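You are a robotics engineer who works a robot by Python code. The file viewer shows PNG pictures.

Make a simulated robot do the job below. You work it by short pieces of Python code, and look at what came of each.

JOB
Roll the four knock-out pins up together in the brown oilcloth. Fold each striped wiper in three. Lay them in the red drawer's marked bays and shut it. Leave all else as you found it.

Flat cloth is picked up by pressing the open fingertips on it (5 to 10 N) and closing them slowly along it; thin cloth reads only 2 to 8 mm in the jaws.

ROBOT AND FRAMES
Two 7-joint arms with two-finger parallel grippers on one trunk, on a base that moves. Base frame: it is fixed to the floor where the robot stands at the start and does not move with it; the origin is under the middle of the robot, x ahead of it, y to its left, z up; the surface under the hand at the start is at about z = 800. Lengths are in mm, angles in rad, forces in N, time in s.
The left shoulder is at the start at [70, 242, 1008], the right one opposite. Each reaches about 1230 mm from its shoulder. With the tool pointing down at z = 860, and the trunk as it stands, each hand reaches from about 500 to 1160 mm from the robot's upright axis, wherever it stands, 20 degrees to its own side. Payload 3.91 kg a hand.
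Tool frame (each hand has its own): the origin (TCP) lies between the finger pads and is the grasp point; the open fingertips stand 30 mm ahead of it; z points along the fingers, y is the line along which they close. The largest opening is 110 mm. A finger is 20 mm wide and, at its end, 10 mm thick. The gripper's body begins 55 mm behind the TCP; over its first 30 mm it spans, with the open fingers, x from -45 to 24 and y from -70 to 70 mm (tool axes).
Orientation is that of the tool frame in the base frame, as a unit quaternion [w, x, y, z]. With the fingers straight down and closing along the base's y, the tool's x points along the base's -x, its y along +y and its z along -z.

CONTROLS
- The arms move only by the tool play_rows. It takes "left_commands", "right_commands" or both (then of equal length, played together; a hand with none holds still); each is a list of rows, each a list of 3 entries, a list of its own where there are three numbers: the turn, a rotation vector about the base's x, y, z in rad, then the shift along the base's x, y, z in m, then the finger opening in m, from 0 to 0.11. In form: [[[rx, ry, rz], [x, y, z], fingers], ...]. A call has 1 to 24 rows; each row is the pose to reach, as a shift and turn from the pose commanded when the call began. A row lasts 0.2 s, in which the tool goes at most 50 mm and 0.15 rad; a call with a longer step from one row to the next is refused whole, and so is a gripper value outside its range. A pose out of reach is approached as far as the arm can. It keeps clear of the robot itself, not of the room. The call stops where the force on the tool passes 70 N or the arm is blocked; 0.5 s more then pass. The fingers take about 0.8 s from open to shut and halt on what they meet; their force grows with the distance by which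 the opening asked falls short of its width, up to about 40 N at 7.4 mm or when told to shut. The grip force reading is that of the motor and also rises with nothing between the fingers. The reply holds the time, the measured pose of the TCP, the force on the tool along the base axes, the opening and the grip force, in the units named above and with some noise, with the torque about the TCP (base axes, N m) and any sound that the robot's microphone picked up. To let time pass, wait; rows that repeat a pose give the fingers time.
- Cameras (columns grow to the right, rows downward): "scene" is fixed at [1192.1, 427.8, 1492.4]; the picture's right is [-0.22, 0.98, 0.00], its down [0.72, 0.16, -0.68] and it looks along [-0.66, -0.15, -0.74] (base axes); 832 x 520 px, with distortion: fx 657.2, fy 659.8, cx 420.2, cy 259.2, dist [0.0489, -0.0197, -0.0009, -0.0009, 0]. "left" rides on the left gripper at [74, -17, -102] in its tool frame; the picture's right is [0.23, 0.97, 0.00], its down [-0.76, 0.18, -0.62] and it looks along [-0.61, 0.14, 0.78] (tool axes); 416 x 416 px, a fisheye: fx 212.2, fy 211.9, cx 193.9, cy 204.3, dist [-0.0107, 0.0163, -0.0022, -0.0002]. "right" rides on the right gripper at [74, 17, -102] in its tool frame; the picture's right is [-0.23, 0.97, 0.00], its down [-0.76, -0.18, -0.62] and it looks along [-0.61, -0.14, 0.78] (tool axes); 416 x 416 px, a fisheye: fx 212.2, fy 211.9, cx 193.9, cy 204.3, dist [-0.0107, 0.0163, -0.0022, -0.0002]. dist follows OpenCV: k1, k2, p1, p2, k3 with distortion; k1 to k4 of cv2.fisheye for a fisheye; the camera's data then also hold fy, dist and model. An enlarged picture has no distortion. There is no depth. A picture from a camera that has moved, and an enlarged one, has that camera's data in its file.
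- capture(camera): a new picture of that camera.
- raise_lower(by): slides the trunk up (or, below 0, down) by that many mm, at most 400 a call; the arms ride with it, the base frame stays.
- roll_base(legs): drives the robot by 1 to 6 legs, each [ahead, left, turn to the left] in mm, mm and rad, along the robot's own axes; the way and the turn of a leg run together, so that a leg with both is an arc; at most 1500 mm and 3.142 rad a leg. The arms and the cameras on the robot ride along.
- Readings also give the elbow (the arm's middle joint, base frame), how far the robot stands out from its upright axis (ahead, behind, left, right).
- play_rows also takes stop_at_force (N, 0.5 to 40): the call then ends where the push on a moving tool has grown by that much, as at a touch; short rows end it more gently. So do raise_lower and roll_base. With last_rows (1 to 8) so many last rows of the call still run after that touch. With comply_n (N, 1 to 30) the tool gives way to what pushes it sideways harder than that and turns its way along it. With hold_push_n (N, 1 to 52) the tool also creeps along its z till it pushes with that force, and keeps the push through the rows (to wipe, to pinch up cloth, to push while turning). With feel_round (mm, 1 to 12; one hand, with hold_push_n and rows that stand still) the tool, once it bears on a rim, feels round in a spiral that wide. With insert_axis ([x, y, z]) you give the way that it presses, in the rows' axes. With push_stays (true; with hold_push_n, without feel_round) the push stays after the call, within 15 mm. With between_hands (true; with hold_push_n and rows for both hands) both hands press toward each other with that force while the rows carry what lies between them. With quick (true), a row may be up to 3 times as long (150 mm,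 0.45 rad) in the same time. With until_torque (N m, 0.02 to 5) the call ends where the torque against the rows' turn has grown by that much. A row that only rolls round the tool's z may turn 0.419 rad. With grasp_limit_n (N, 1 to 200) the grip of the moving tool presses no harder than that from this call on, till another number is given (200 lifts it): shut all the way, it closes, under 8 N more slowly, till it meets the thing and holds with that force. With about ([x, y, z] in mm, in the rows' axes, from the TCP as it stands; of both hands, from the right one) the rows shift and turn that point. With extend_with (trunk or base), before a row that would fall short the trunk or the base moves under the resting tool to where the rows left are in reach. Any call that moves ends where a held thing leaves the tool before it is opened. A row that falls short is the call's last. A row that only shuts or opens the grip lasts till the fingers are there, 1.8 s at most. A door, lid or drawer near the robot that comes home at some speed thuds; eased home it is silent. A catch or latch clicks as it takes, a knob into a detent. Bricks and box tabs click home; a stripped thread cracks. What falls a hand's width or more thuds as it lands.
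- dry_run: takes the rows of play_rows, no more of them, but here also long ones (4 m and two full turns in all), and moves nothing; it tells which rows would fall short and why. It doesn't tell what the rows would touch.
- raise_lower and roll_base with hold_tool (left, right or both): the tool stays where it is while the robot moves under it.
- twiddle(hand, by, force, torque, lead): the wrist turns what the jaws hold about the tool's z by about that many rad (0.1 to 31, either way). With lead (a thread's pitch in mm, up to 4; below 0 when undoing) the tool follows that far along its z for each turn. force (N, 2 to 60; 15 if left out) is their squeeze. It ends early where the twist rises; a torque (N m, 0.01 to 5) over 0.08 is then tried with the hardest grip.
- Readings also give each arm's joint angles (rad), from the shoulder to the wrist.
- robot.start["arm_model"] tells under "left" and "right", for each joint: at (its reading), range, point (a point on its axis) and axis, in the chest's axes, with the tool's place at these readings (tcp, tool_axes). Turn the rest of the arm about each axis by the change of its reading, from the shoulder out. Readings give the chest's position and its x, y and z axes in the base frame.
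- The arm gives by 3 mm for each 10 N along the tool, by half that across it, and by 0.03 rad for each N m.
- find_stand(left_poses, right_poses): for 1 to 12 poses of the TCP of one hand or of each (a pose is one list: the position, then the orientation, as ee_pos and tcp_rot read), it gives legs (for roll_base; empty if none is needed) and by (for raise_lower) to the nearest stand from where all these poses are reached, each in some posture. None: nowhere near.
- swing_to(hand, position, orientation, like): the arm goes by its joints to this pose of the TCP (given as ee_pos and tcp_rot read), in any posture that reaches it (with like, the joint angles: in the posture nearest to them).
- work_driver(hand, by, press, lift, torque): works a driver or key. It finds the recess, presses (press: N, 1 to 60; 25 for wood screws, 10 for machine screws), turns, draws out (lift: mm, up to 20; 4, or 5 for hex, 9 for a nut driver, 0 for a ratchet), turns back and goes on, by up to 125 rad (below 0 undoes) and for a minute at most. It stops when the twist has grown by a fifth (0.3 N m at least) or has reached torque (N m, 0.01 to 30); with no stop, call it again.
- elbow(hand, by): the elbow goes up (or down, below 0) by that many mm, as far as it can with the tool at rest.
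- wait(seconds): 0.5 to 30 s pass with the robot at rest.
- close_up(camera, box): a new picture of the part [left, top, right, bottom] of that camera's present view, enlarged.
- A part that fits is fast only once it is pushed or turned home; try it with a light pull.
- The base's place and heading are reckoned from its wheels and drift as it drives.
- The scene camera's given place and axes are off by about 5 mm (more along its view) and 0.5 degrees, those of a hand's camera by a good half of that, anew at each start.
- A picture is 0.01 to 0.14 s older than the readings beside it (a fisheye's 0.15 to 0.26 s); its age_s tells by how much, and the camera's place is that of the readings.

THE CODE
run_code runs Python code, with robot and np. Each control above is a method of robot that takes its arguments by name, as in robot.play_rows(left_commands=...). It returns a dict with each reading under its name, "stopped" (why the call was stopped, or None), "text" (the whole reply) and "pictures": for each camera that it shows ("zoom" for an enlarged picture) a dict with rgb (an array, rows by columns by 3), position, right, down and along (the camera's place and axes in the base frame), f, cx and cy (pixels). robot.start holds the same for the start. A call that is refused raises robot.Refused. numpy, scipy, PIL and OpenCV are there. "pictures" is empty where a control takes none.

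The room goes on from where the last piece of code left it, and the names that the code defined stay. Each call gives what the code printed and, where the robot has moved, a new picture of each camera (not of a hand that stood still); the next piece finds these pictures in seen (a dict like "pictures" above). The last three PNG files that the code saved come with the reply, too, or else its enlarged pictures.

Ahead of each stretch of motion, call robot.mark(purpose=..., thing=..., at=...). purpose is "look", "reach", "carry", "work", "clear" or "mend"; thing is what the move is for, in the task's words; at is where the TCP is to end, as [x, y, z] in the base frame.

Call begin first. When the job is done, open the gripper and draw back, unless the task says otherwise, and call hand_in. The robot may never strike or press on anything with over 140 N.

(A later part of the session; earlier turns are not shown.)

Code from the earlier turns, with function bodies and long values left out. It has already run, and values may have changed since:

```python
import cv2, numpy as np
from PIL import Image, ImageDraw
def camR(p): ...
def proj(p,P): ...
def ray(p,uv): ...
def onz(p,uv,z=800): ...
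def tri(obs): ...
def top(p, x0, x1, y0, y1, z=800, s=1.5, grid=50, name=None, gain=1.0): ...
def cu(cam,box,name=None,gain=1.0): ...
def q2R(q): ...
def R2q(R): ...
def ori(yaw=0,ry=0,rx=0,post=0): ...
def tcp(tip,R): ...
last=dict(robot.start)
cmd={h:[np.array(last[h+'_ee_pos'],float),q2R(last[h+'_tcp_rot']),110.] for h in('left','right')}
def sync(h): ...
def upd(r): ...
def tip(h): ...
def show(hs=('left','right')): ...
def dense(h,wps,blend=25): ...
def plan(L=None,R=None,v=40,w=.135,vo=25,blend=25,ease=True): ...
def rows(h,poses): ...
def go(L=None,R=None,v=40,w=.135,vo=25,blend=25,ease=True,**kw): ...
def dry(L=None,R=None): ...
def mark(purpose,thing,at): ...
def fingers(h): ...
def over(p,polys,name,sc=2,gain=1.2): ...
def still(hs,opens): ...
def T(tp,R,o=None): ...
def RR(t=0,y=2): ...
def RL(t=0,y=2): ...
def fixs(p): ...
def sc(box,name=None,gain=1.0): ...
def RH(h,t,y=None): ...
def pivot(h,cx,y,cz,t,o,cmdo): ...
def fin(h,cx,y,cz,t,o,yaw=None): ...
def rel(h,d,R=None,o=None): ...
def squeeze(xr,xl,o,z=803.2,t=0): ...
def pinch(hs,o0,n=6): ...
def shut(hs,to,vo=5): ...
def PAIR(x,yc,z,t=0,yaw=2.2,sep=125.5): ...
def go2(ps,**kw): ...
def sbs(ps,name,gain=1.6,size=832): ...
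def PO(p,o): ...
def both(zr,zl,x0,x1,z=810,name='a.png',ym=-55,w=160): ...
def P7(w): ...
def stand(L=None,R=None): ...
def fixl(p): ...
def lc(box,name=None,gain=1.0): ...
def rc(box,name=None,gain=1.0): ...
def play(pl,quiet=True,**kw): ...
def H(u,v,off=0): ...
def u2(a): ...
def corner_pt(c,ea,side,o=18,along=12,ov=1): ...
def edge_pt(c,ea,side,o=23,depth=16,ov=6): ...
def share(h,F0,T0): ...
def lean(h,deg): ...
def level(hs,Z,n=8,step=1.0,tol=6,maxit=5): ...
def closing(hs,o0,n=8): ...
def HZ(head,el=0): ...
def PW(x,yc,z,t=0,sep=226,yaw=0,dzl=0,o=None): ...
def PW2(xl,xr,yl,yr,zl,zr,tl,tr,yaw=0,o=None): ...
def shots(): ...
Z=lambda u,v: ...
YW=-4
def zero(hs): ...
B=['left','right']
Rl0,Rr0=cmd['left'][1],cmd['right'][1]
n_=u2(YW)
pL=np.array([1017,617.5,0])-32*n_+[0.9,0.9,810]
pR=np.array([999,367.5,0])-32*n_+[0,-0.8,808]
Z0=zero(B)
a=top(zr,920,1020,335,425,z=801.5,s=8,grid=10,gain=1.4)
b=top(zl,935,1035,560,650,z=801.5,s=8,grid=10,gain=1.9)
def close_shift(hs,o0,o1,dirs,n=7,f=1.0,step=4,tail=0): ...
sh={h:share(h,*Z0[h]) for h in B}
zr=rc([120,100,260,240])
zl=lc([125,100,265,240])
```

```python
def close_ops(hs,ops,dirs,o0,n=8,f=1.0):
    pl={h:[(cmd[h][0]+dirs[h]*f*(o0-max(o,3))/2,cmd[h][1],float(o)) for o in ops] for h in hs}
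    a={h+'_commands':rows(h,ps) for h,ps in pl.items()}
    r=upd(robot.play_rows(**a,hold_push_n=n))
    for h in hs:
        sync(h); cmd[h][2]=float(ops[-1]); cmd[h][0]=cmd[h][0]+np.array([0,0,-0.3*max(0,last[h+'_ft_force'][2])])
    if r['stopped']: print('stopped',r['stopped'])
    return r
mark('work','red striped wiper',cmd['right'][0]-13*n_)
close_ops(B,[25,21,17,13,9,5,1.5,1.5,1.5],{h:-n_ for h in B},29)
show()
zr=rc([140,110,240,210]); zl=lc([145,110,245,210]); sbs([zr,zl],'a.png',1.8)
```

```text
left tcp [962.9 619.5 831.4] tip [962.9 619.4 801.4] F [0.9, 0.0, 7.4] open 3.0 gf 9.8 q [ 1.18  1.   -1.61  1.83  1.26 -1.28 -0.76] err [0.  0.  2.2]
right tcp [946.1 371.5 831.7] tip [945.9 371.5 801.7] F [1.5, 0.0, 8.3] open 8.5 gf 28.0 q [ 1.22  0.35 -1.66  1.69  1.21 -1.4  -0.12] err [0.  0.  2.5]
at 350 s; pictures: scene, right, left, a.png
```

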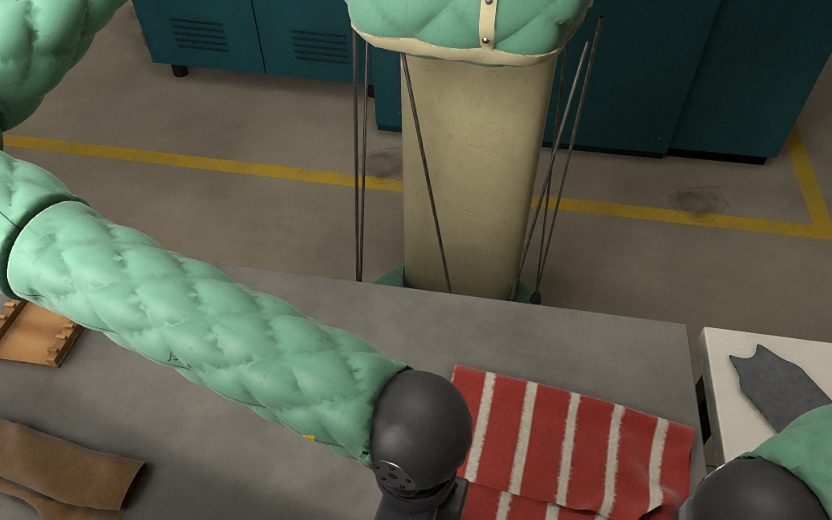

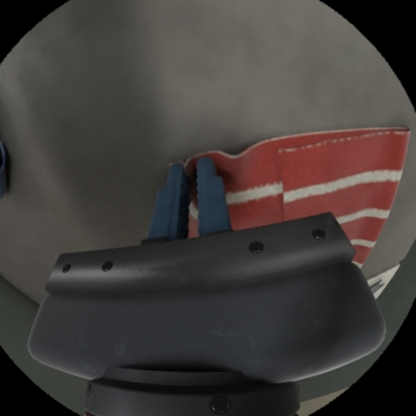

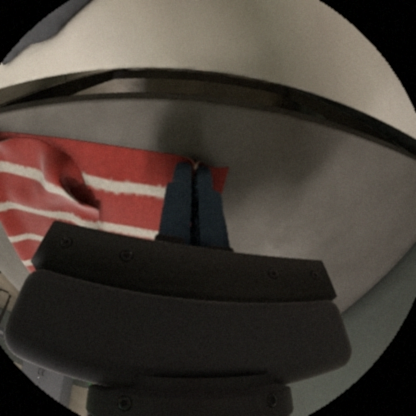

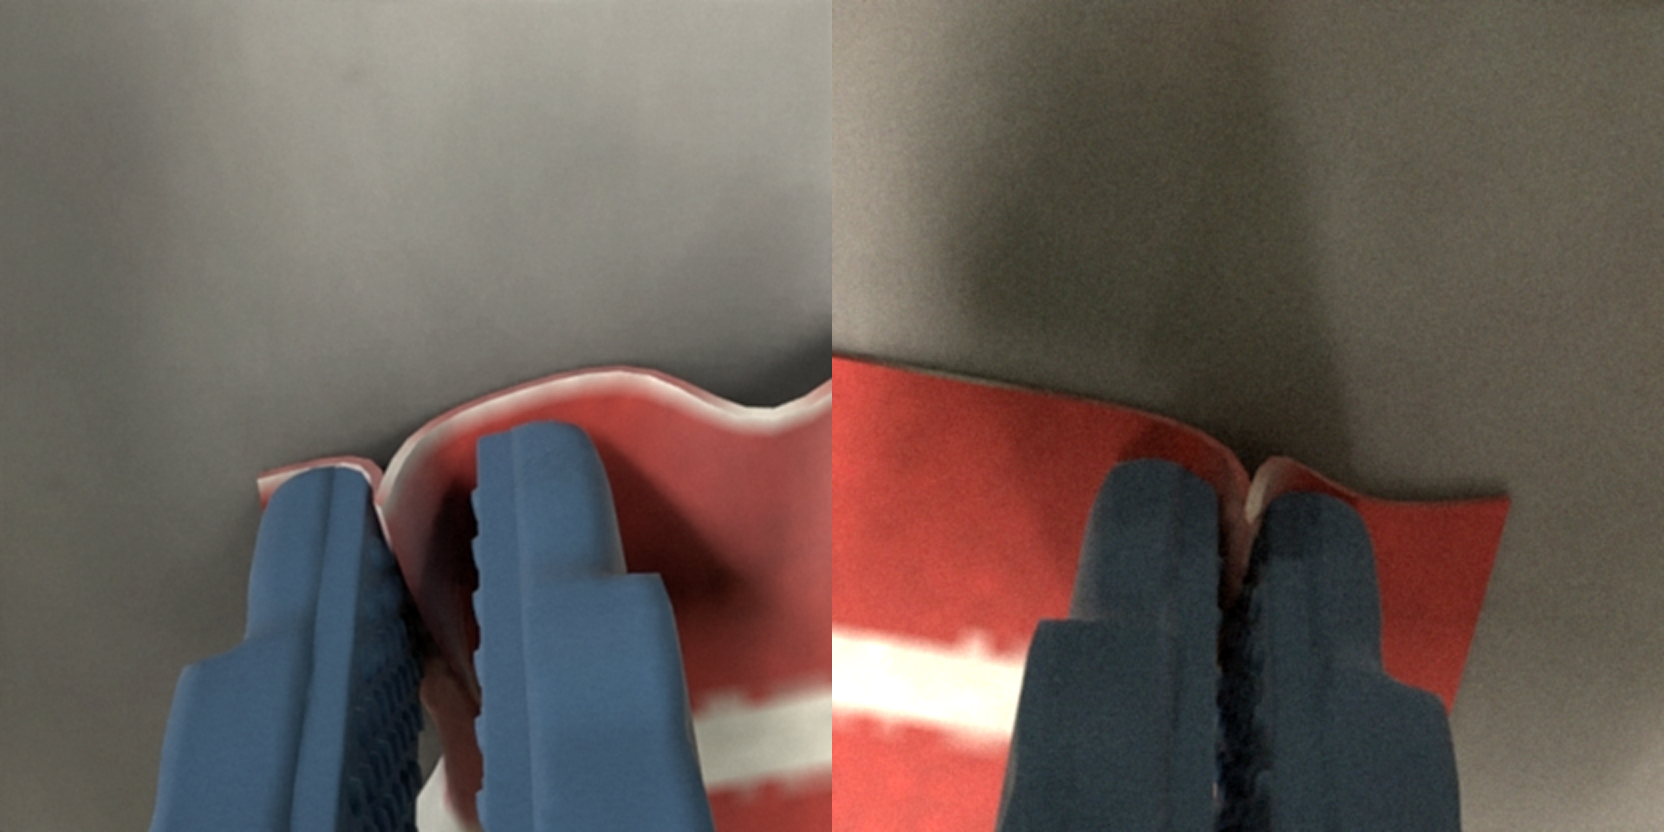

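```python
def arc2(pl0,pr0,fr,yaw,dist,o=None):
    n=u2(yaw); out=[]
    for s,z,t in fr:
        out.append((T(np.r_[(pl0-n*dist[0]*s)[:2],z+1.8],RL(t,yaw),o),T(np.r_[(pr0-n*dist[1]*s)[:2],z],RR(t,yaw),o)))
    return out
pl0=tip('left')+[0.9,2,0]; pr0=tip('right')+[0,0,0]
w=arc2(pl0,pr0,[(0.0,812,0),(.12,838,-6),(.4,858,-20),(.72,852,-36),(1.0,824,-46)],YW,(135,143),1.5)
dry(L=[a[0] for a in w],R=[a[1] for a in w])
mark('work','red striped wiper',w[-1][1][0])
r=go2(w[:2],v=[8,14],blend=6); show()
if min(last['left_gripper_force'],last['right_gripper_force'])>3 and min(last['left_opening'],last['right_opening'])>1.9:
    r=go2(w[2:],v=[20,20,14],blend=14); show()
ps,pl_,pr_=shots()
a=top(pr_,700,940,320,480,z=806,s=3.6,grid=20,gain=1.3); b=top(pl_,700,940,530,690,z=806,s=3.6,grid=20,gain=1.7)
Image.fromarray(np.hstack([a,b])).save('a.png')
```

```text
every row is in reach
left tcp [943.8 623.2 868.9] tip [946.8 623.  839. ] F [0.5, -1.0, 0.1] open 3.0 gf 9.8 q [ 1.2   1.07 -1.58  1.96  1.18 -1.26 -0.69] err [-0.7  0.5 -0.7]
right tcp [925.3 372.2 866.3] tip [928.5 372.  836.5] F [-0.5, 1.7, -0.2] open 3.3 gf 7.9 q [ 1.25  0.37 -1.67  1.81  1.11 -1.44 -0.  ] err [-0.3 -0.8 -1.5]
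left tcp [806.5 633.3 845.4] tip [827.9 631.9 824.4] F [0.2, 0.8, -0.3] open 2.6 gf 9.4 q [ 0.87  1.31 -1.64  2.33  0.   -0.97 -0.03] err [-1.1  1.  -1.2]
right tcp [780.9 382.5 843.6] tip [802.4 381.  822.7] F [0.4, -0.1, 0.4] open 3.0 gf 6.6 q [ 1.21  0.26 -1.99  2.13  0.29 -1.77  0.52] err [-0.8 -0.5 -1.2]
at 354 s; pictures: scene, right, left, a.png
```

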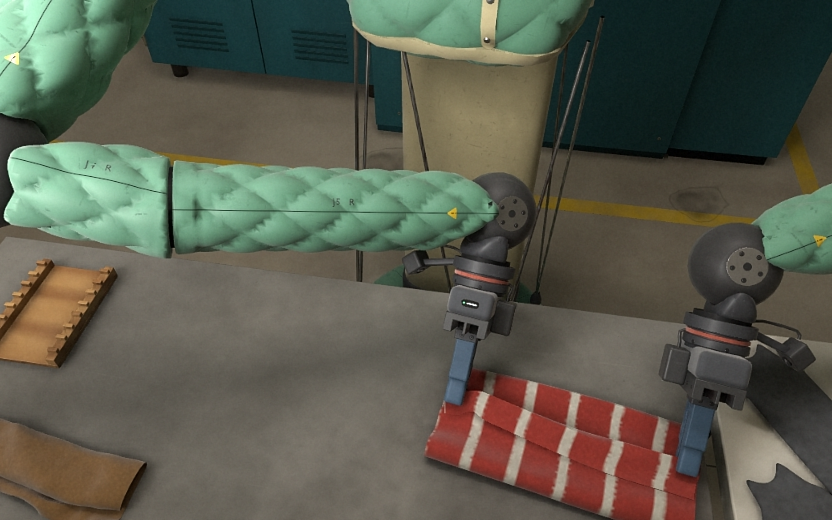

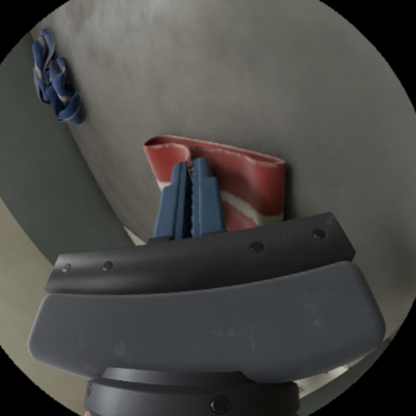

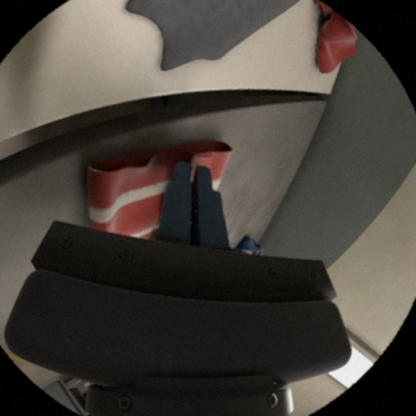

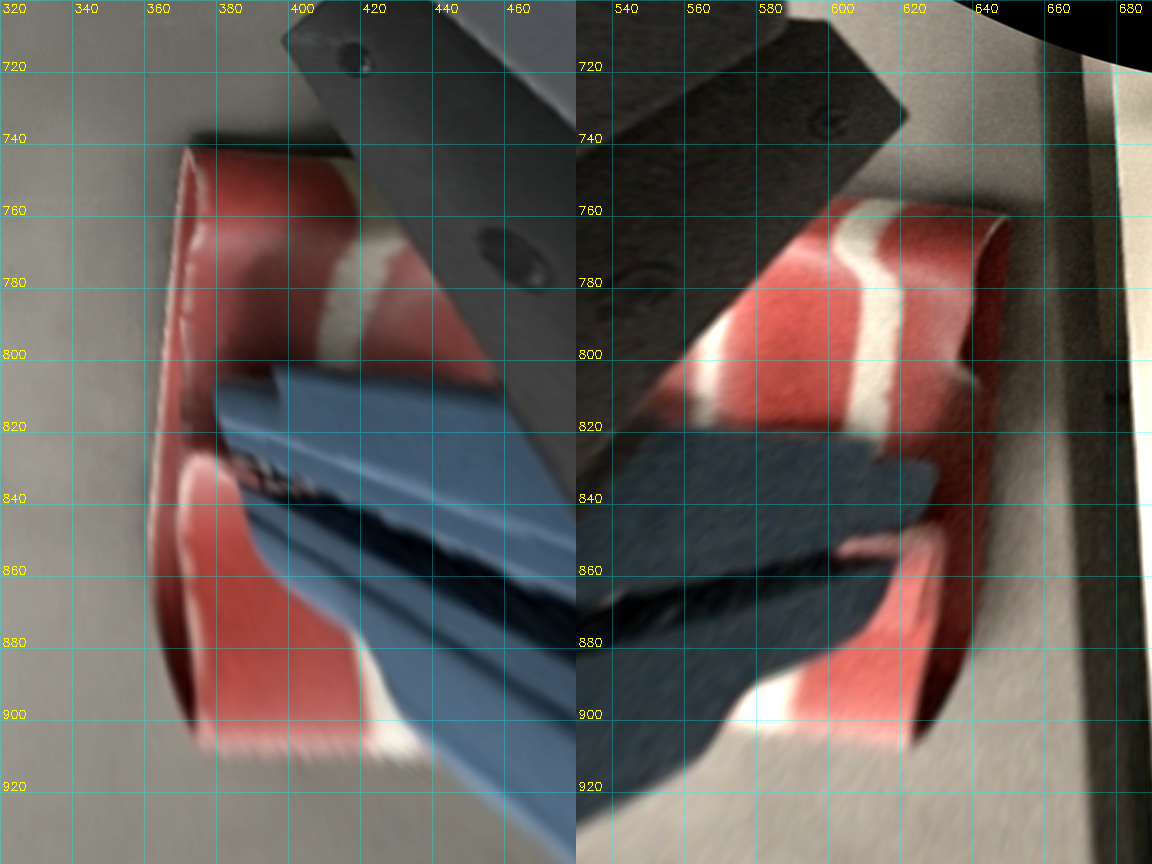

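```python
z1=sc([410,340,720,520],'s.png',1.4)
zr=rc([130,90,300,260]); zl=lc([75,90,245,260]); sbs([zr,zl],'a.png',1.6)
```

```text
at 354 s; pictures: s.png, a.png
```

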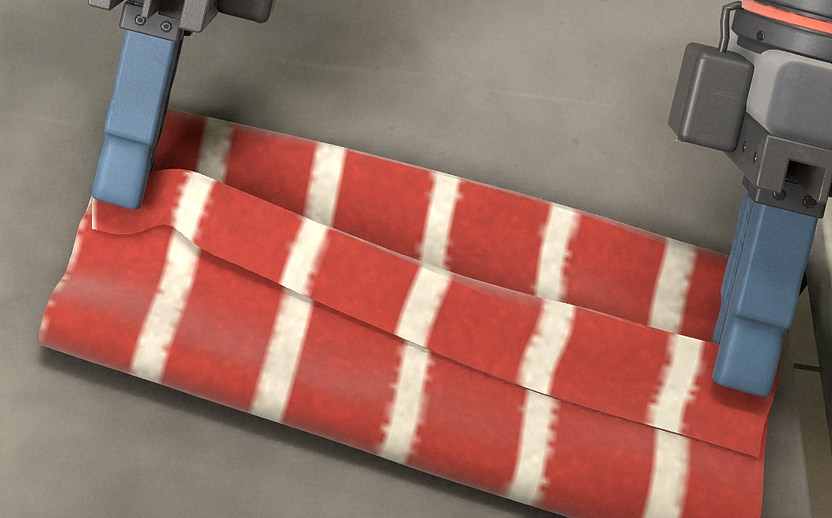

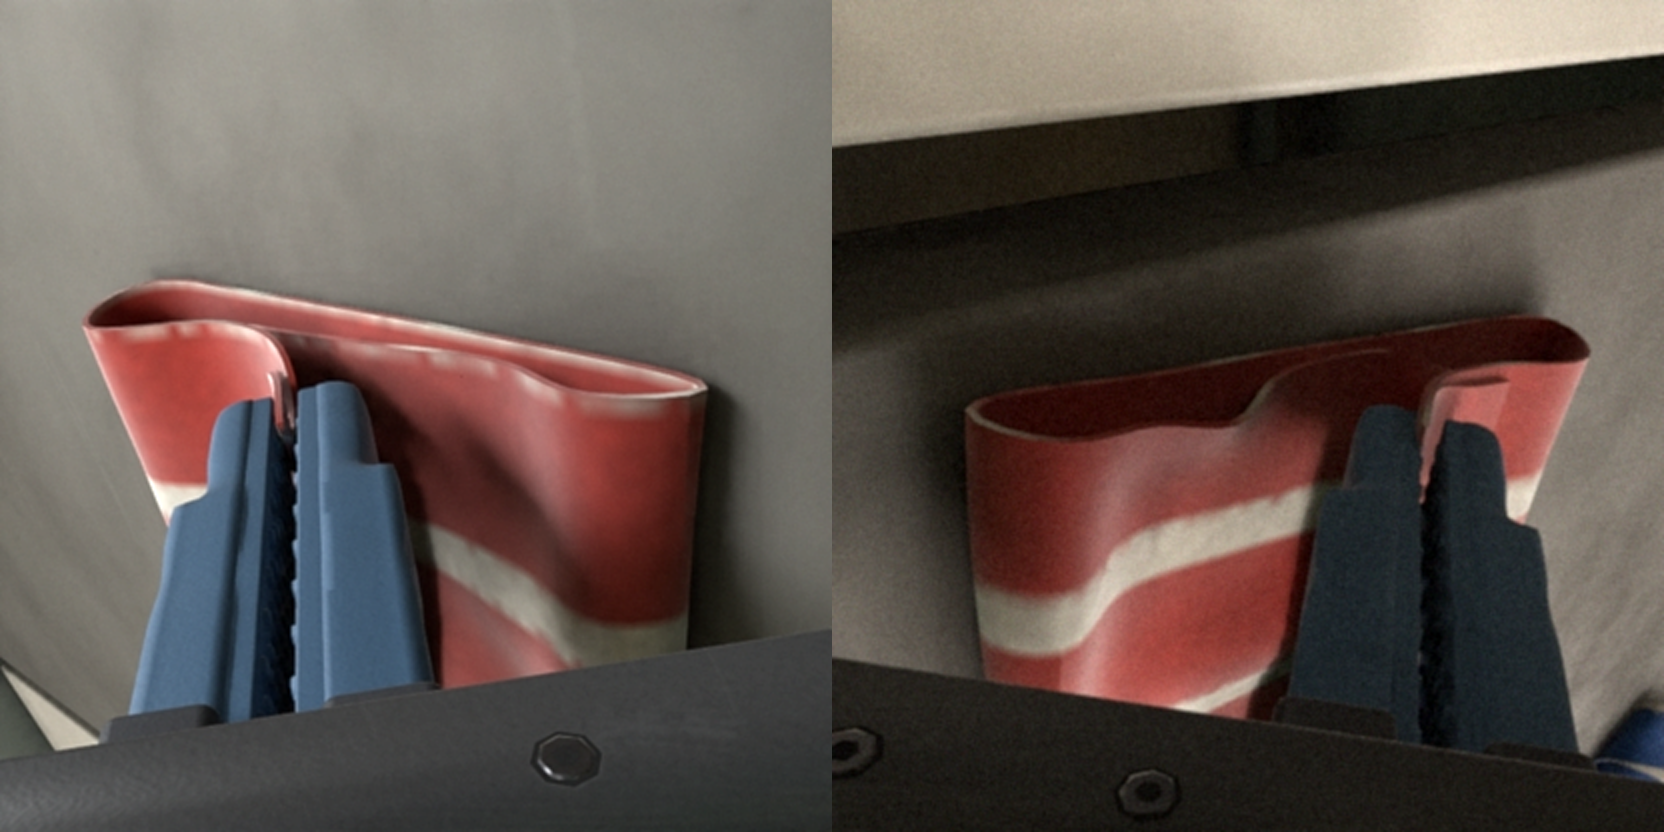

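```python
ax_=RR(-46,YW).apply([0,0,1])
mark('clear','red striped wiper',cmd['right'][0]-45*ax_+[0,0,40])
go(L=[rel('left',[0,0,0],None,14)],R=[rel('right',[0,0,0],None,14)],vo=7,ease=False)
go(L=[rel('left',-35*ax_,None,16),T(tip('left')-45*ax_+[0,0,45],RL(-30,YW),24)],R=[rel('right',-35*ax_,None,16),T(tip('right')-45*ax_+[0,0,45],RR(-30,YW),24)],v=[16,24],blend=10)
show()
z1=sc([410,340,720,520],'s.png',1.4)
```

```text
left tcp [780.6 635.1 926.2] tip [795.5 634.1 900.2] F [0.4, 1.0, -0.2] open 24.1 gf 0.0 q [ 1.03  1.39 -1.57  2.45  0.58 -1.1  -0.33] err [-0.5  0.5 -0.6]
right tcp [755.1 382.5 923. ] tip [770.  381.5 897. ] F [0.1, -0.3, 0.4] open 22.9 gf 0.1 q [ 1.23  0.31 -1.78  2.24  0.65 -1.77  0.43] err [-0.5 -1.  -2.3]
at 357 s; pictures: scene, right, left, s.png
```

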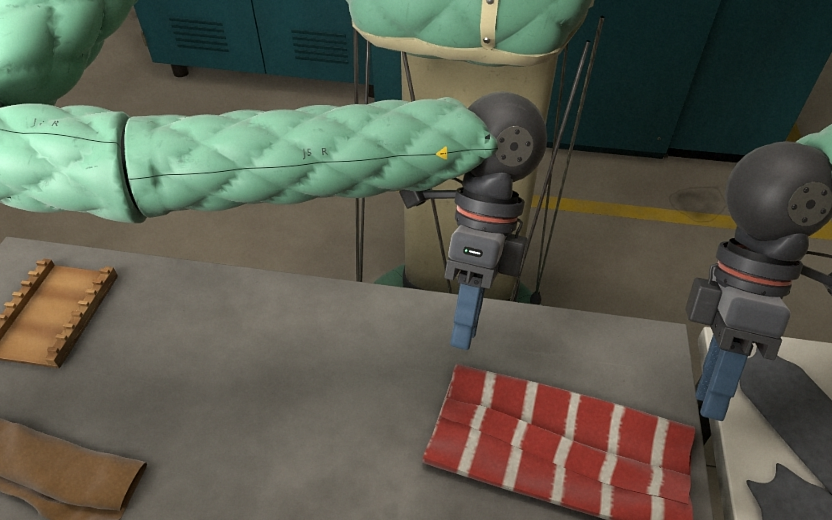

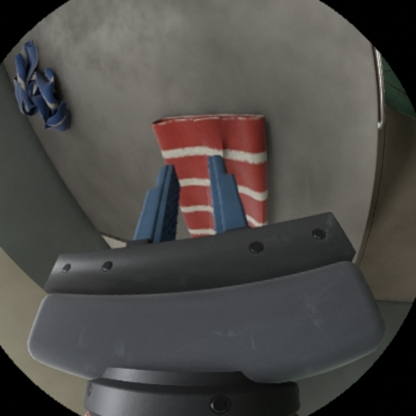

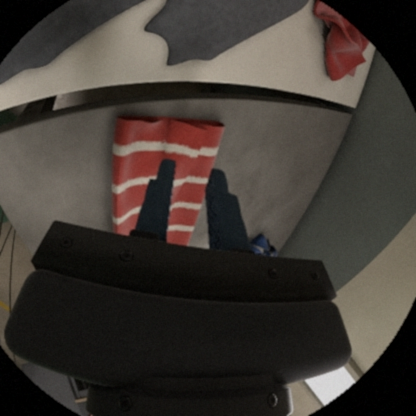

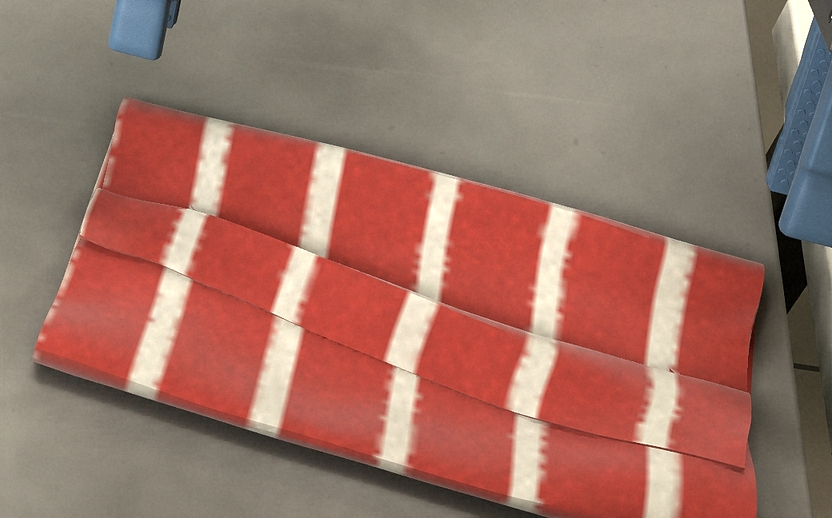

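```python
zr=rc([145,95,275,175]); zl=lc([105,100,235,180])
print(zr['rgb'].shape)
Image.fromarray(np.vstack([cv2.resize(np.clip(z['rgb']*g,0,255).astype(np.uint8),None,fx=2.6,fy=2.6,interpolation=cv2.INTER_CUBIC) for z,g in((zr,1.5),(zl,2.2))])).save('a.png')
za=sc([415,385,555,485],'b.png',1.5); zb=sc([560,420,700,520],'c.png',1.5)
```

```text
(416, 416, 3)
at 357 s; pictures: b.png, c.png
```

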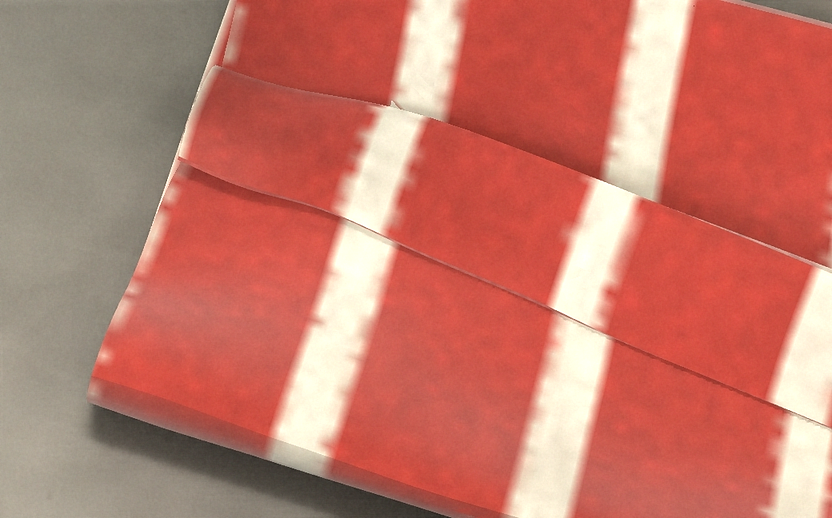

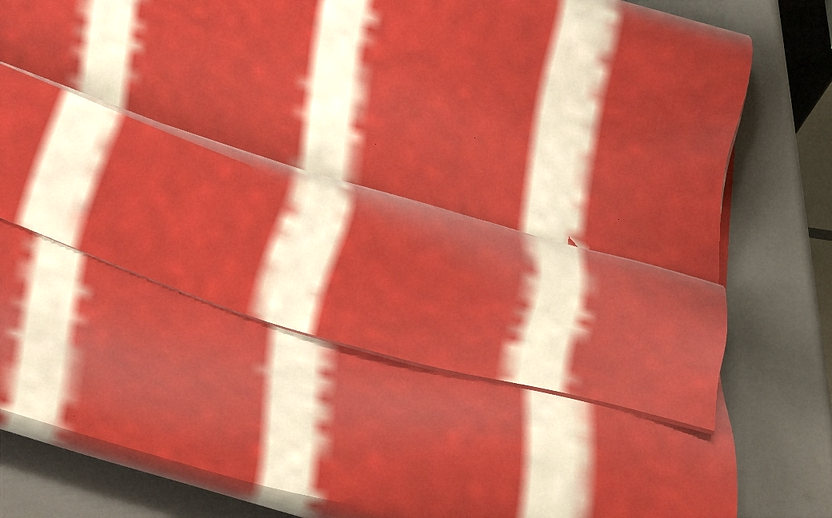

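```python
zr=rc([150,80,270,200]); zl=lc([110,85,230,205]); sbs([zr,zl],'a.png',1.7)
zr2=rc([180,100,240,160]); zl2=lc([150,100,210,160]); sbs([zr2,zl2],'b.png',1.8)
ps,pl_,pr_=shots()
a=top(z1,720,920,340,670,z=808,s=3.2,grid=20,gain=1.3,name='s.png')
```

```text
at 357 s; pictures: a.png, b.png, s.png
```

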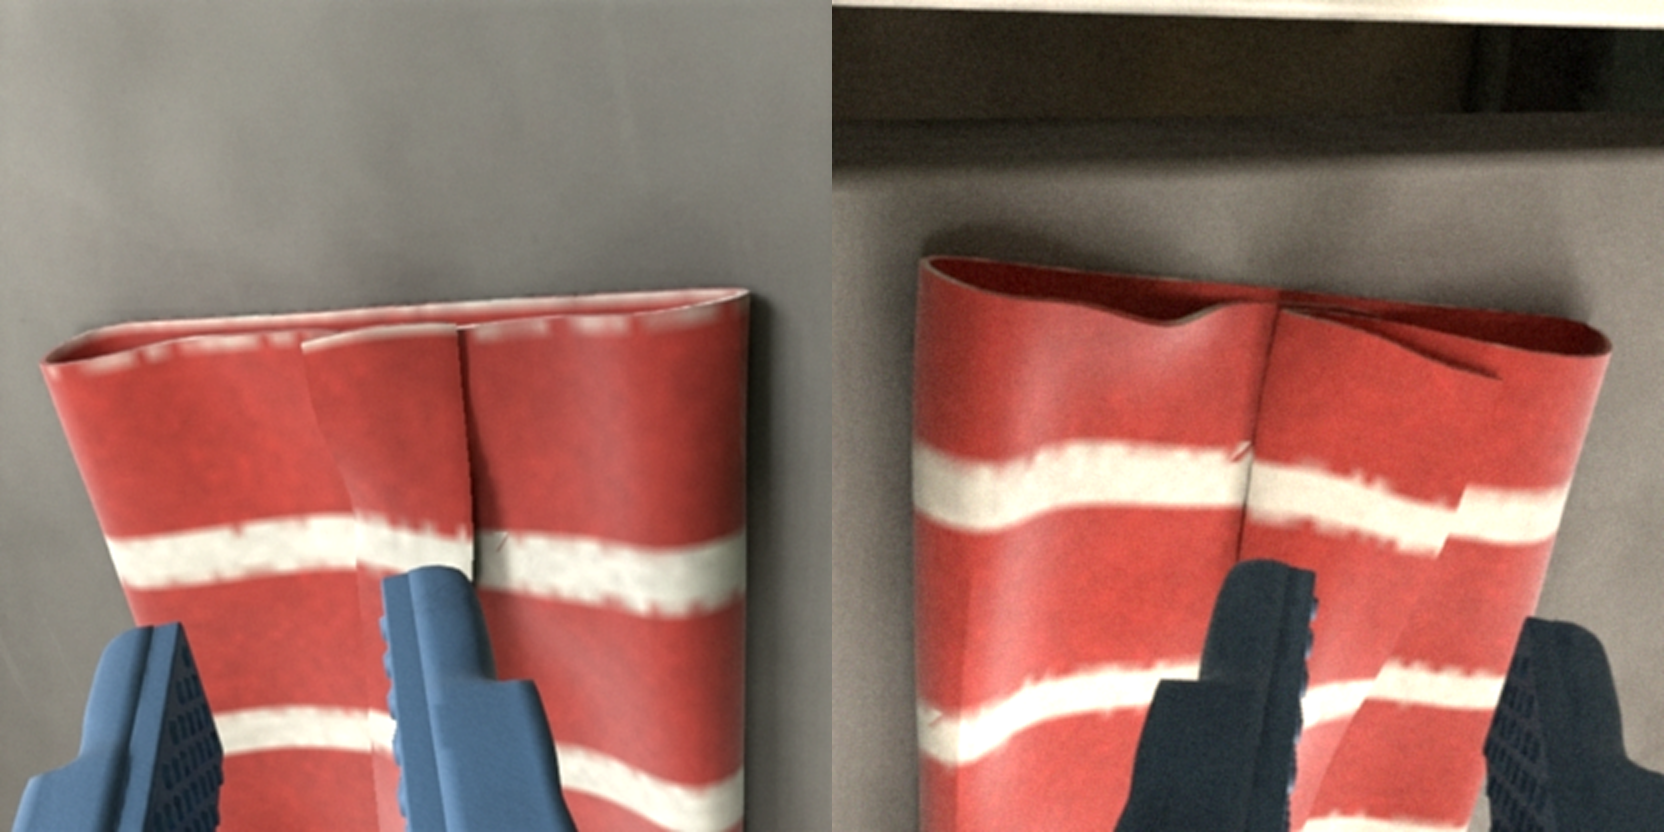

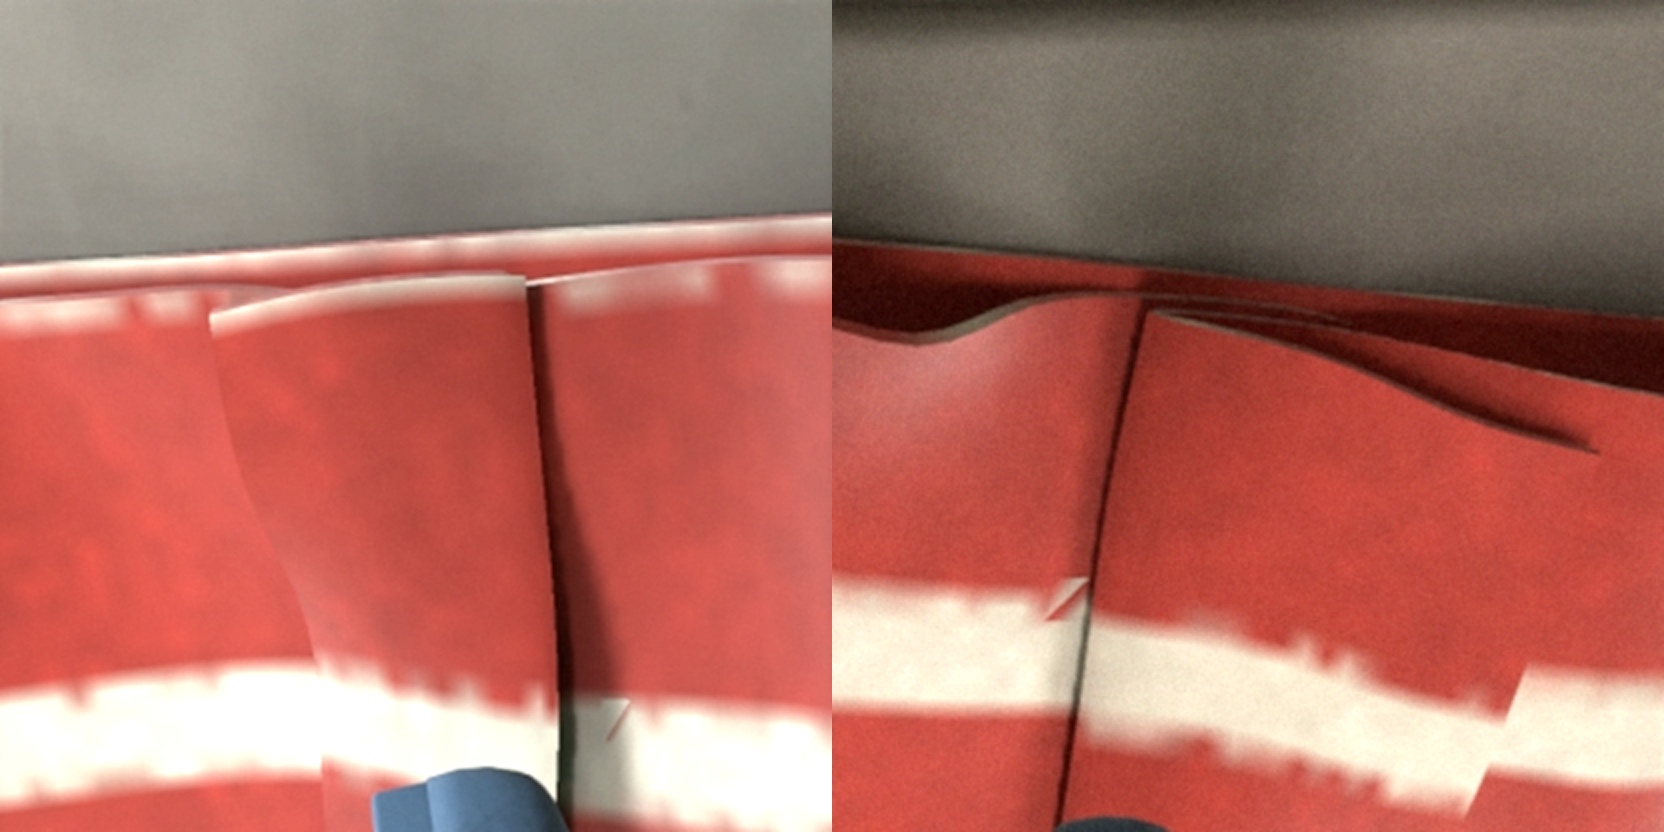

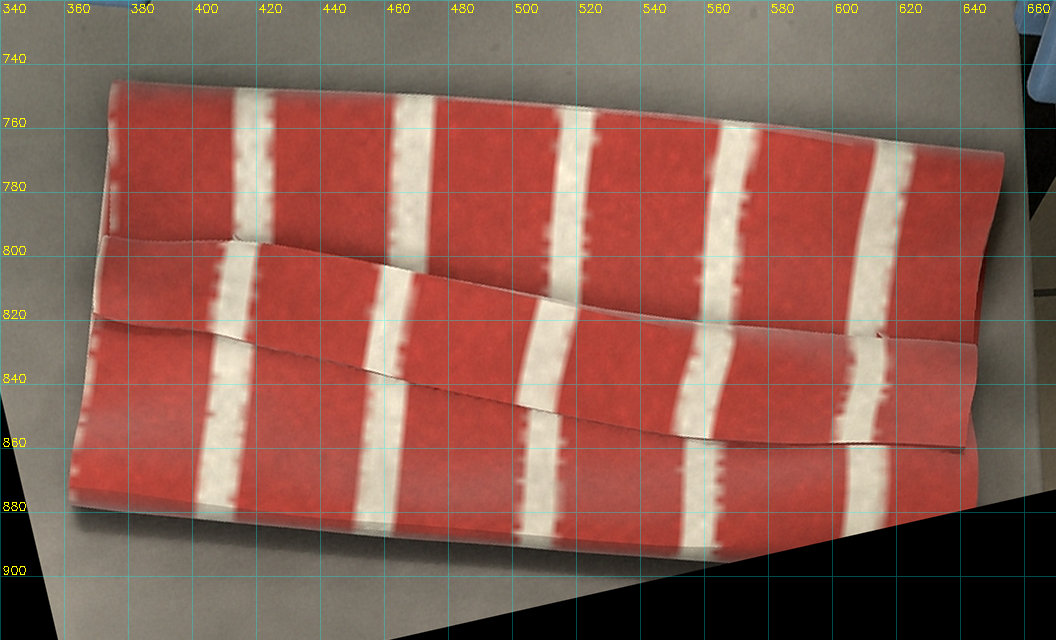

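```python
P=lambda nm,o:print(nm,np.round(o[0],1),o[1])
P('R corner',tri([(za,(180,157)),(zr2,H(210,315))]))
P('R crease',tri([(za,(214,67)),(zr2,H(525,276))]))
P('R stripe1-',tri([(za,(333,211)),(zr2,H(318,662))]))
P('R stripe1+',tri([(za,(383,233)),(zr2,H(323,757))]))
P('R fold2',tri([(za,(89,398)),(zr,H(40,362))]))
P('L corner',tri([(zb,(714,431)),(zl2,H(1598,452,832))]))
P('L crease',tri([(zb,(725,287)),(zl2,H(1148,312,832))]))
P('L stripe5+',tri([(zb,(568,390)),(zl2,H(1505,724,832))]))
P('L stripe5-',tri([(zb,(503,379)),(zl2,H(1465,815,832))]))
P('L flap5+',tri([(zb,(592,403)),(zl2,H(1527,668,832))]))
P('L stripe4+',tri([(zb,(314,336)),(zl,H(1378,680,832))]))
P('L fold1',tri([(zb,(751,37)),(zl,H(922,260,832))]))
```

```text
R corner [818.2 369.5 808.5] [0.2, 0.2]
R crease [790.3 372.1 801.6] [0.1, 0.1]
R stripe1- [820.6 405.  803.4] [0.4, 0.4]
R stripe1+ [823.3 416.1 802.9] [0.1, 0.1]
R fold2 [879.2 363.1 813. ] [0.5, 0.5]
L corner [863.3 634.7 819.7] [4.0, 4.0]
L crease [823.7 642.8 804.8] [4.4, 4.4]
L stripe5+ [860.1 607.  818.6] [4.2, 4.2]
L stripe5- [859.3 595.3 815.9] [4.1, 4.1]
L flap5+ [861.7 612.1 817.8] [3.8, 3.8]
L stripe4+ [854.9 559.9 808.4] [3.7, 3.7]
L fold1 [763.7 651.2 806.3] [4.4, 4.4]
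at 357 s; pictures: none, as the robot has not moved
```

```python
def EP(h,E,t,yaw,o):
    R=RH(h,t,yaw); c=R.apply([0,1 if h=='left' else -1,0])
    return T(np.array(E,float)-c*o/2,R,o)
def Epos(h):
    R=q2R(last[h+'_tcp_rot']); return tip(h)+R.apply([0,1 if h=='left' else -1,0])*last[h+'_opening']/2
wl=[EP('left',[860,636,870],-5,-4,70),EP('left',[876,636,829],10,-4,90)]
wr=[EP('right',[820,374,860],-5,-4,70),EP('right',[829,370,815],10,-4,90)]
dry(L=wl,R=wr)
mark('mend','red striped wiper',wr[-1][0])
go(L=wl,R=wr,v=[24,16],vo=20,blend=15)
show(); print(Epos('left'),Epos('right'))
zr=rc([80,110,190,220]); zl=lc([200,120,310,230]); sbs([zr,zl],'a.png',1.7)
```

```text
every row is in reach
left tcp [835.9 639.7 865.4] tip [830.5 640.2 835.9] F [0.5, 0.7, -0.2] open 90.3 gf 0.0 q [ 1.15  1.14 -1.58  2.06  1.35 -1.42 -0.7 ] err [-1.1  1.  -1. ]
right tcp [789.1 371.8 850.4] tip [783.9 372.1 820.9] F [0.1, -0.4, -0.2] open 90.3 gf 0.0 q [ 1.11  0.4  -1.61  1.96  1.26 -1.52  0.07] err [-0.9 -0.9 -2. ]
[874.796 636.884 827.747] [828.263 368.949 813.028]
at 359 s; pictures: scene, right, left, a.png
```

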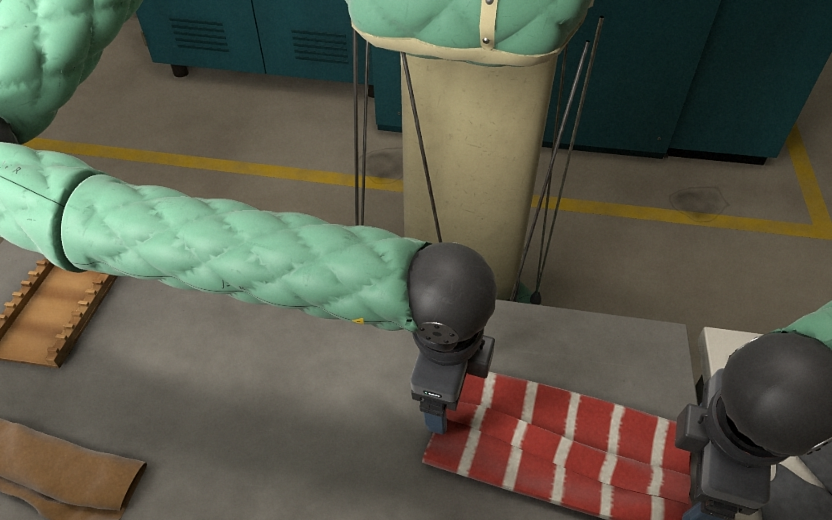

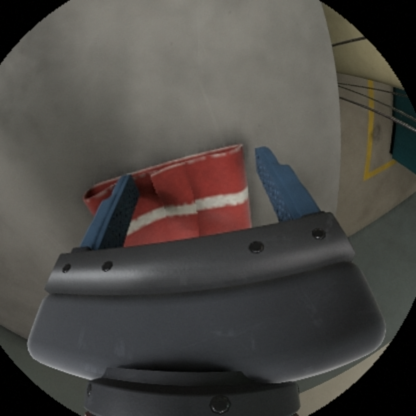

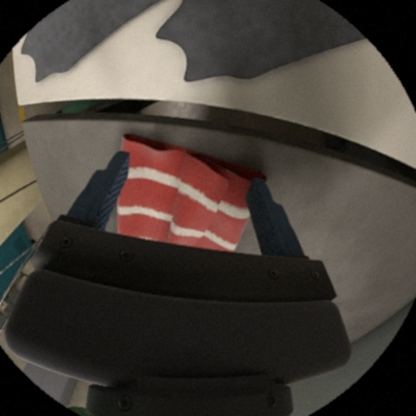

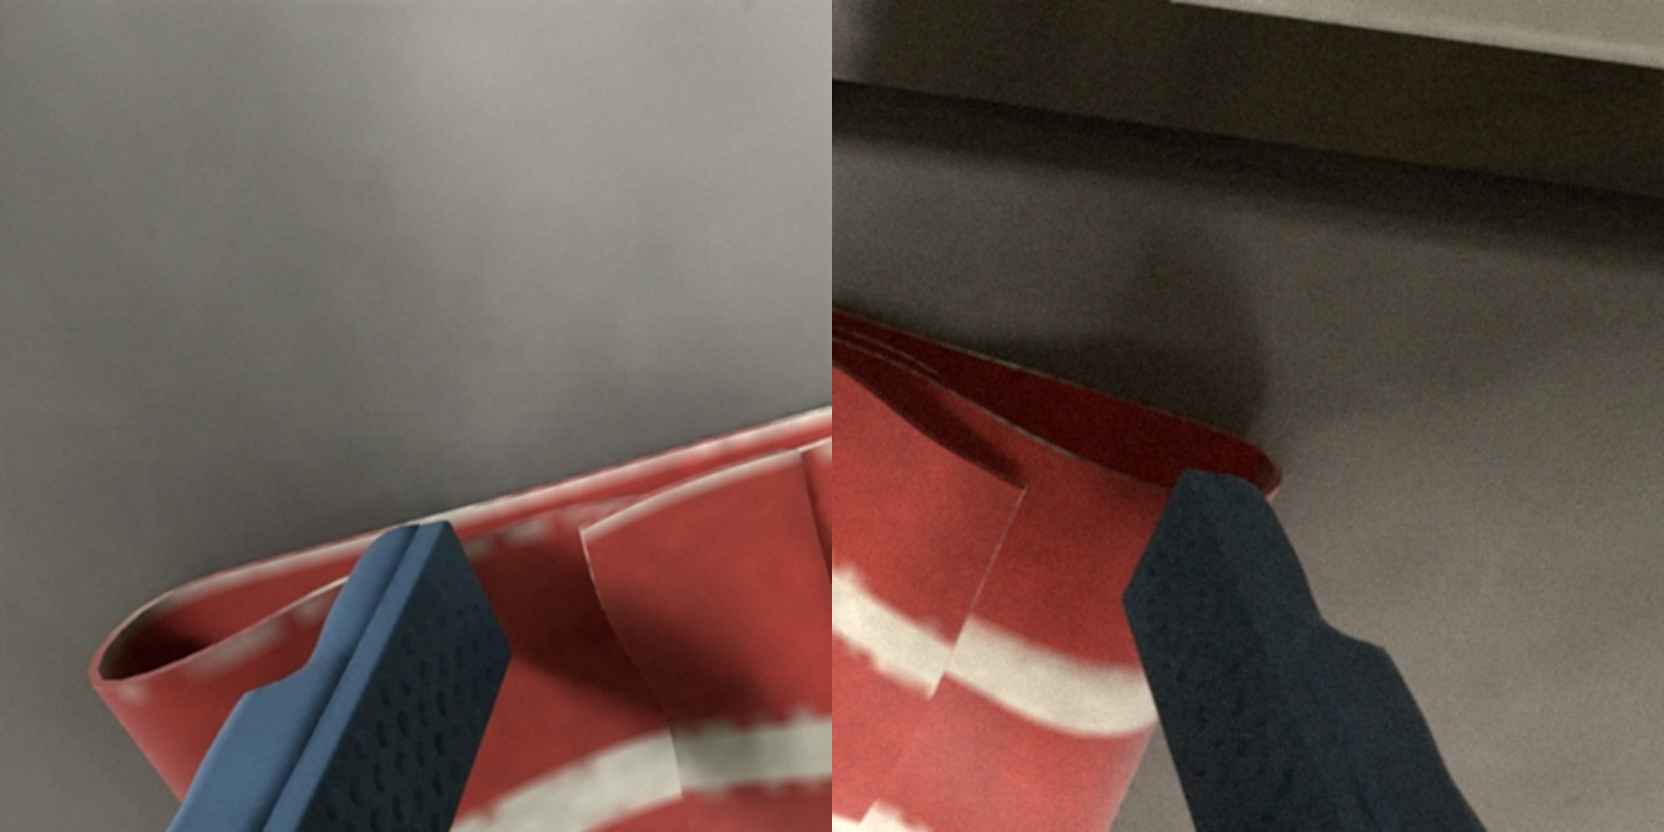

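```python
P('R corner',tri([(zr,H(580,530)),(zr2,H(210,315))]))
P('R corner s',tri([(zr,H(580,530)),(za,(180,157))]))
P('R crease',tri([(zr,H(800,449)),(zr2,H(525,276))]))
P('L corner',tri([(zl,H(1026,489,832)),(zl2,H(1598,452,832))]))
P('L st+',tri([(zl,H(954,643,832)),(zl2,H(1505,724,832))]))
P('L flap+',tri([(zl,H(966,618,832)),(zl2,H(1527,668,832))]))
P('L corner s',tri([(zl,H(1026,489,832)),(zb,(714,431))]))
# fingertip corners as a check
for h,z,uvs in(('right',zr,[(447,521),(511,655)]),('left',zl,[(1185-832,470),(1123-832,598)])):
    print(h,[np.round(onz(z,H(*uv),Epos(h)[2])[0],1) for uv in uvs],np.round(Epos(h),1))
```

```text
R corner [815.8 368.2 812. ] [0.1, 0.1]
R corner s [817.1 370.  807.4] [0.5, 0.5]
R crease [787.9 370.9 806.2] [0.1, 0.1]
L corner [860.  632.6 820.9] [0.7, 0.7]
L st+ [857.2 604.8 818.4] [1.3, 1.3]
L flap+ [857.5 611.1 820. ] [0.8, 0.8]
L corner s [862.7 635.9 821. ] [3.6, 3.6]
right [array([829. , 360.8, 813. ]), array([830.5, 380.3, 813. ])] [828.3 368.9 813. ]
left [array([875.8, 644.1, 827.7]), array([874.4, 625.5, 827.7])] [874.8 636.9 827.7]
at 359 s; pictures: none, as the robot has not moved
```

```python
eL=np.array([1.1,-1,1.]); eR=np.array([0.8,0.9,1.7])
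wl=[EP('left',np.array([868,631,814])+eL,10,-4,90),EP('left',np.array([862,631,813])+eL,10,-4,90)]
wr=[EP('right',np.array([824,371,805.5])+eR,10,-4,90),EP('right',np.array([817,371,805.3])+eR,10,-4,90)]
mark('mend','red striped wiper',wr[-1][0])
go(L=wl,R=wr,v=[6,4],blend=2,ease=False)
show(); print(Epos('left'),Epos('right'))
zr=rc([100,120,190,210]); zl=lc([200,130,290,220]); sbs([zr,zl],'a.png',1.8)
```

```text
left tcp [823.  633.6 850.2] tip [817.7 634.1 820.7] F [1.0, 0.5, 0.2] open 90.3 gf 0.1 q [ 1.12  1.14 -1.59  2.08  1.32 -1.41 -0.68] err [-1.1  0.9 -1.2]
right tcp [777.9 373.2 842.9] tip [772.8 373.5 813.3] F [-0.1, -0.4, 1.2] open 90.3 gf 0.2 q [ 1.1   0.4  -1.62  1.97  1.24 -1.52  0.09] err [-0.9 -1.4 -1.5]
[861.95 630.83 812.6 ] [817.168 370.345 805.639]
at 360 s; pictures: scene, right, left, a.png
```

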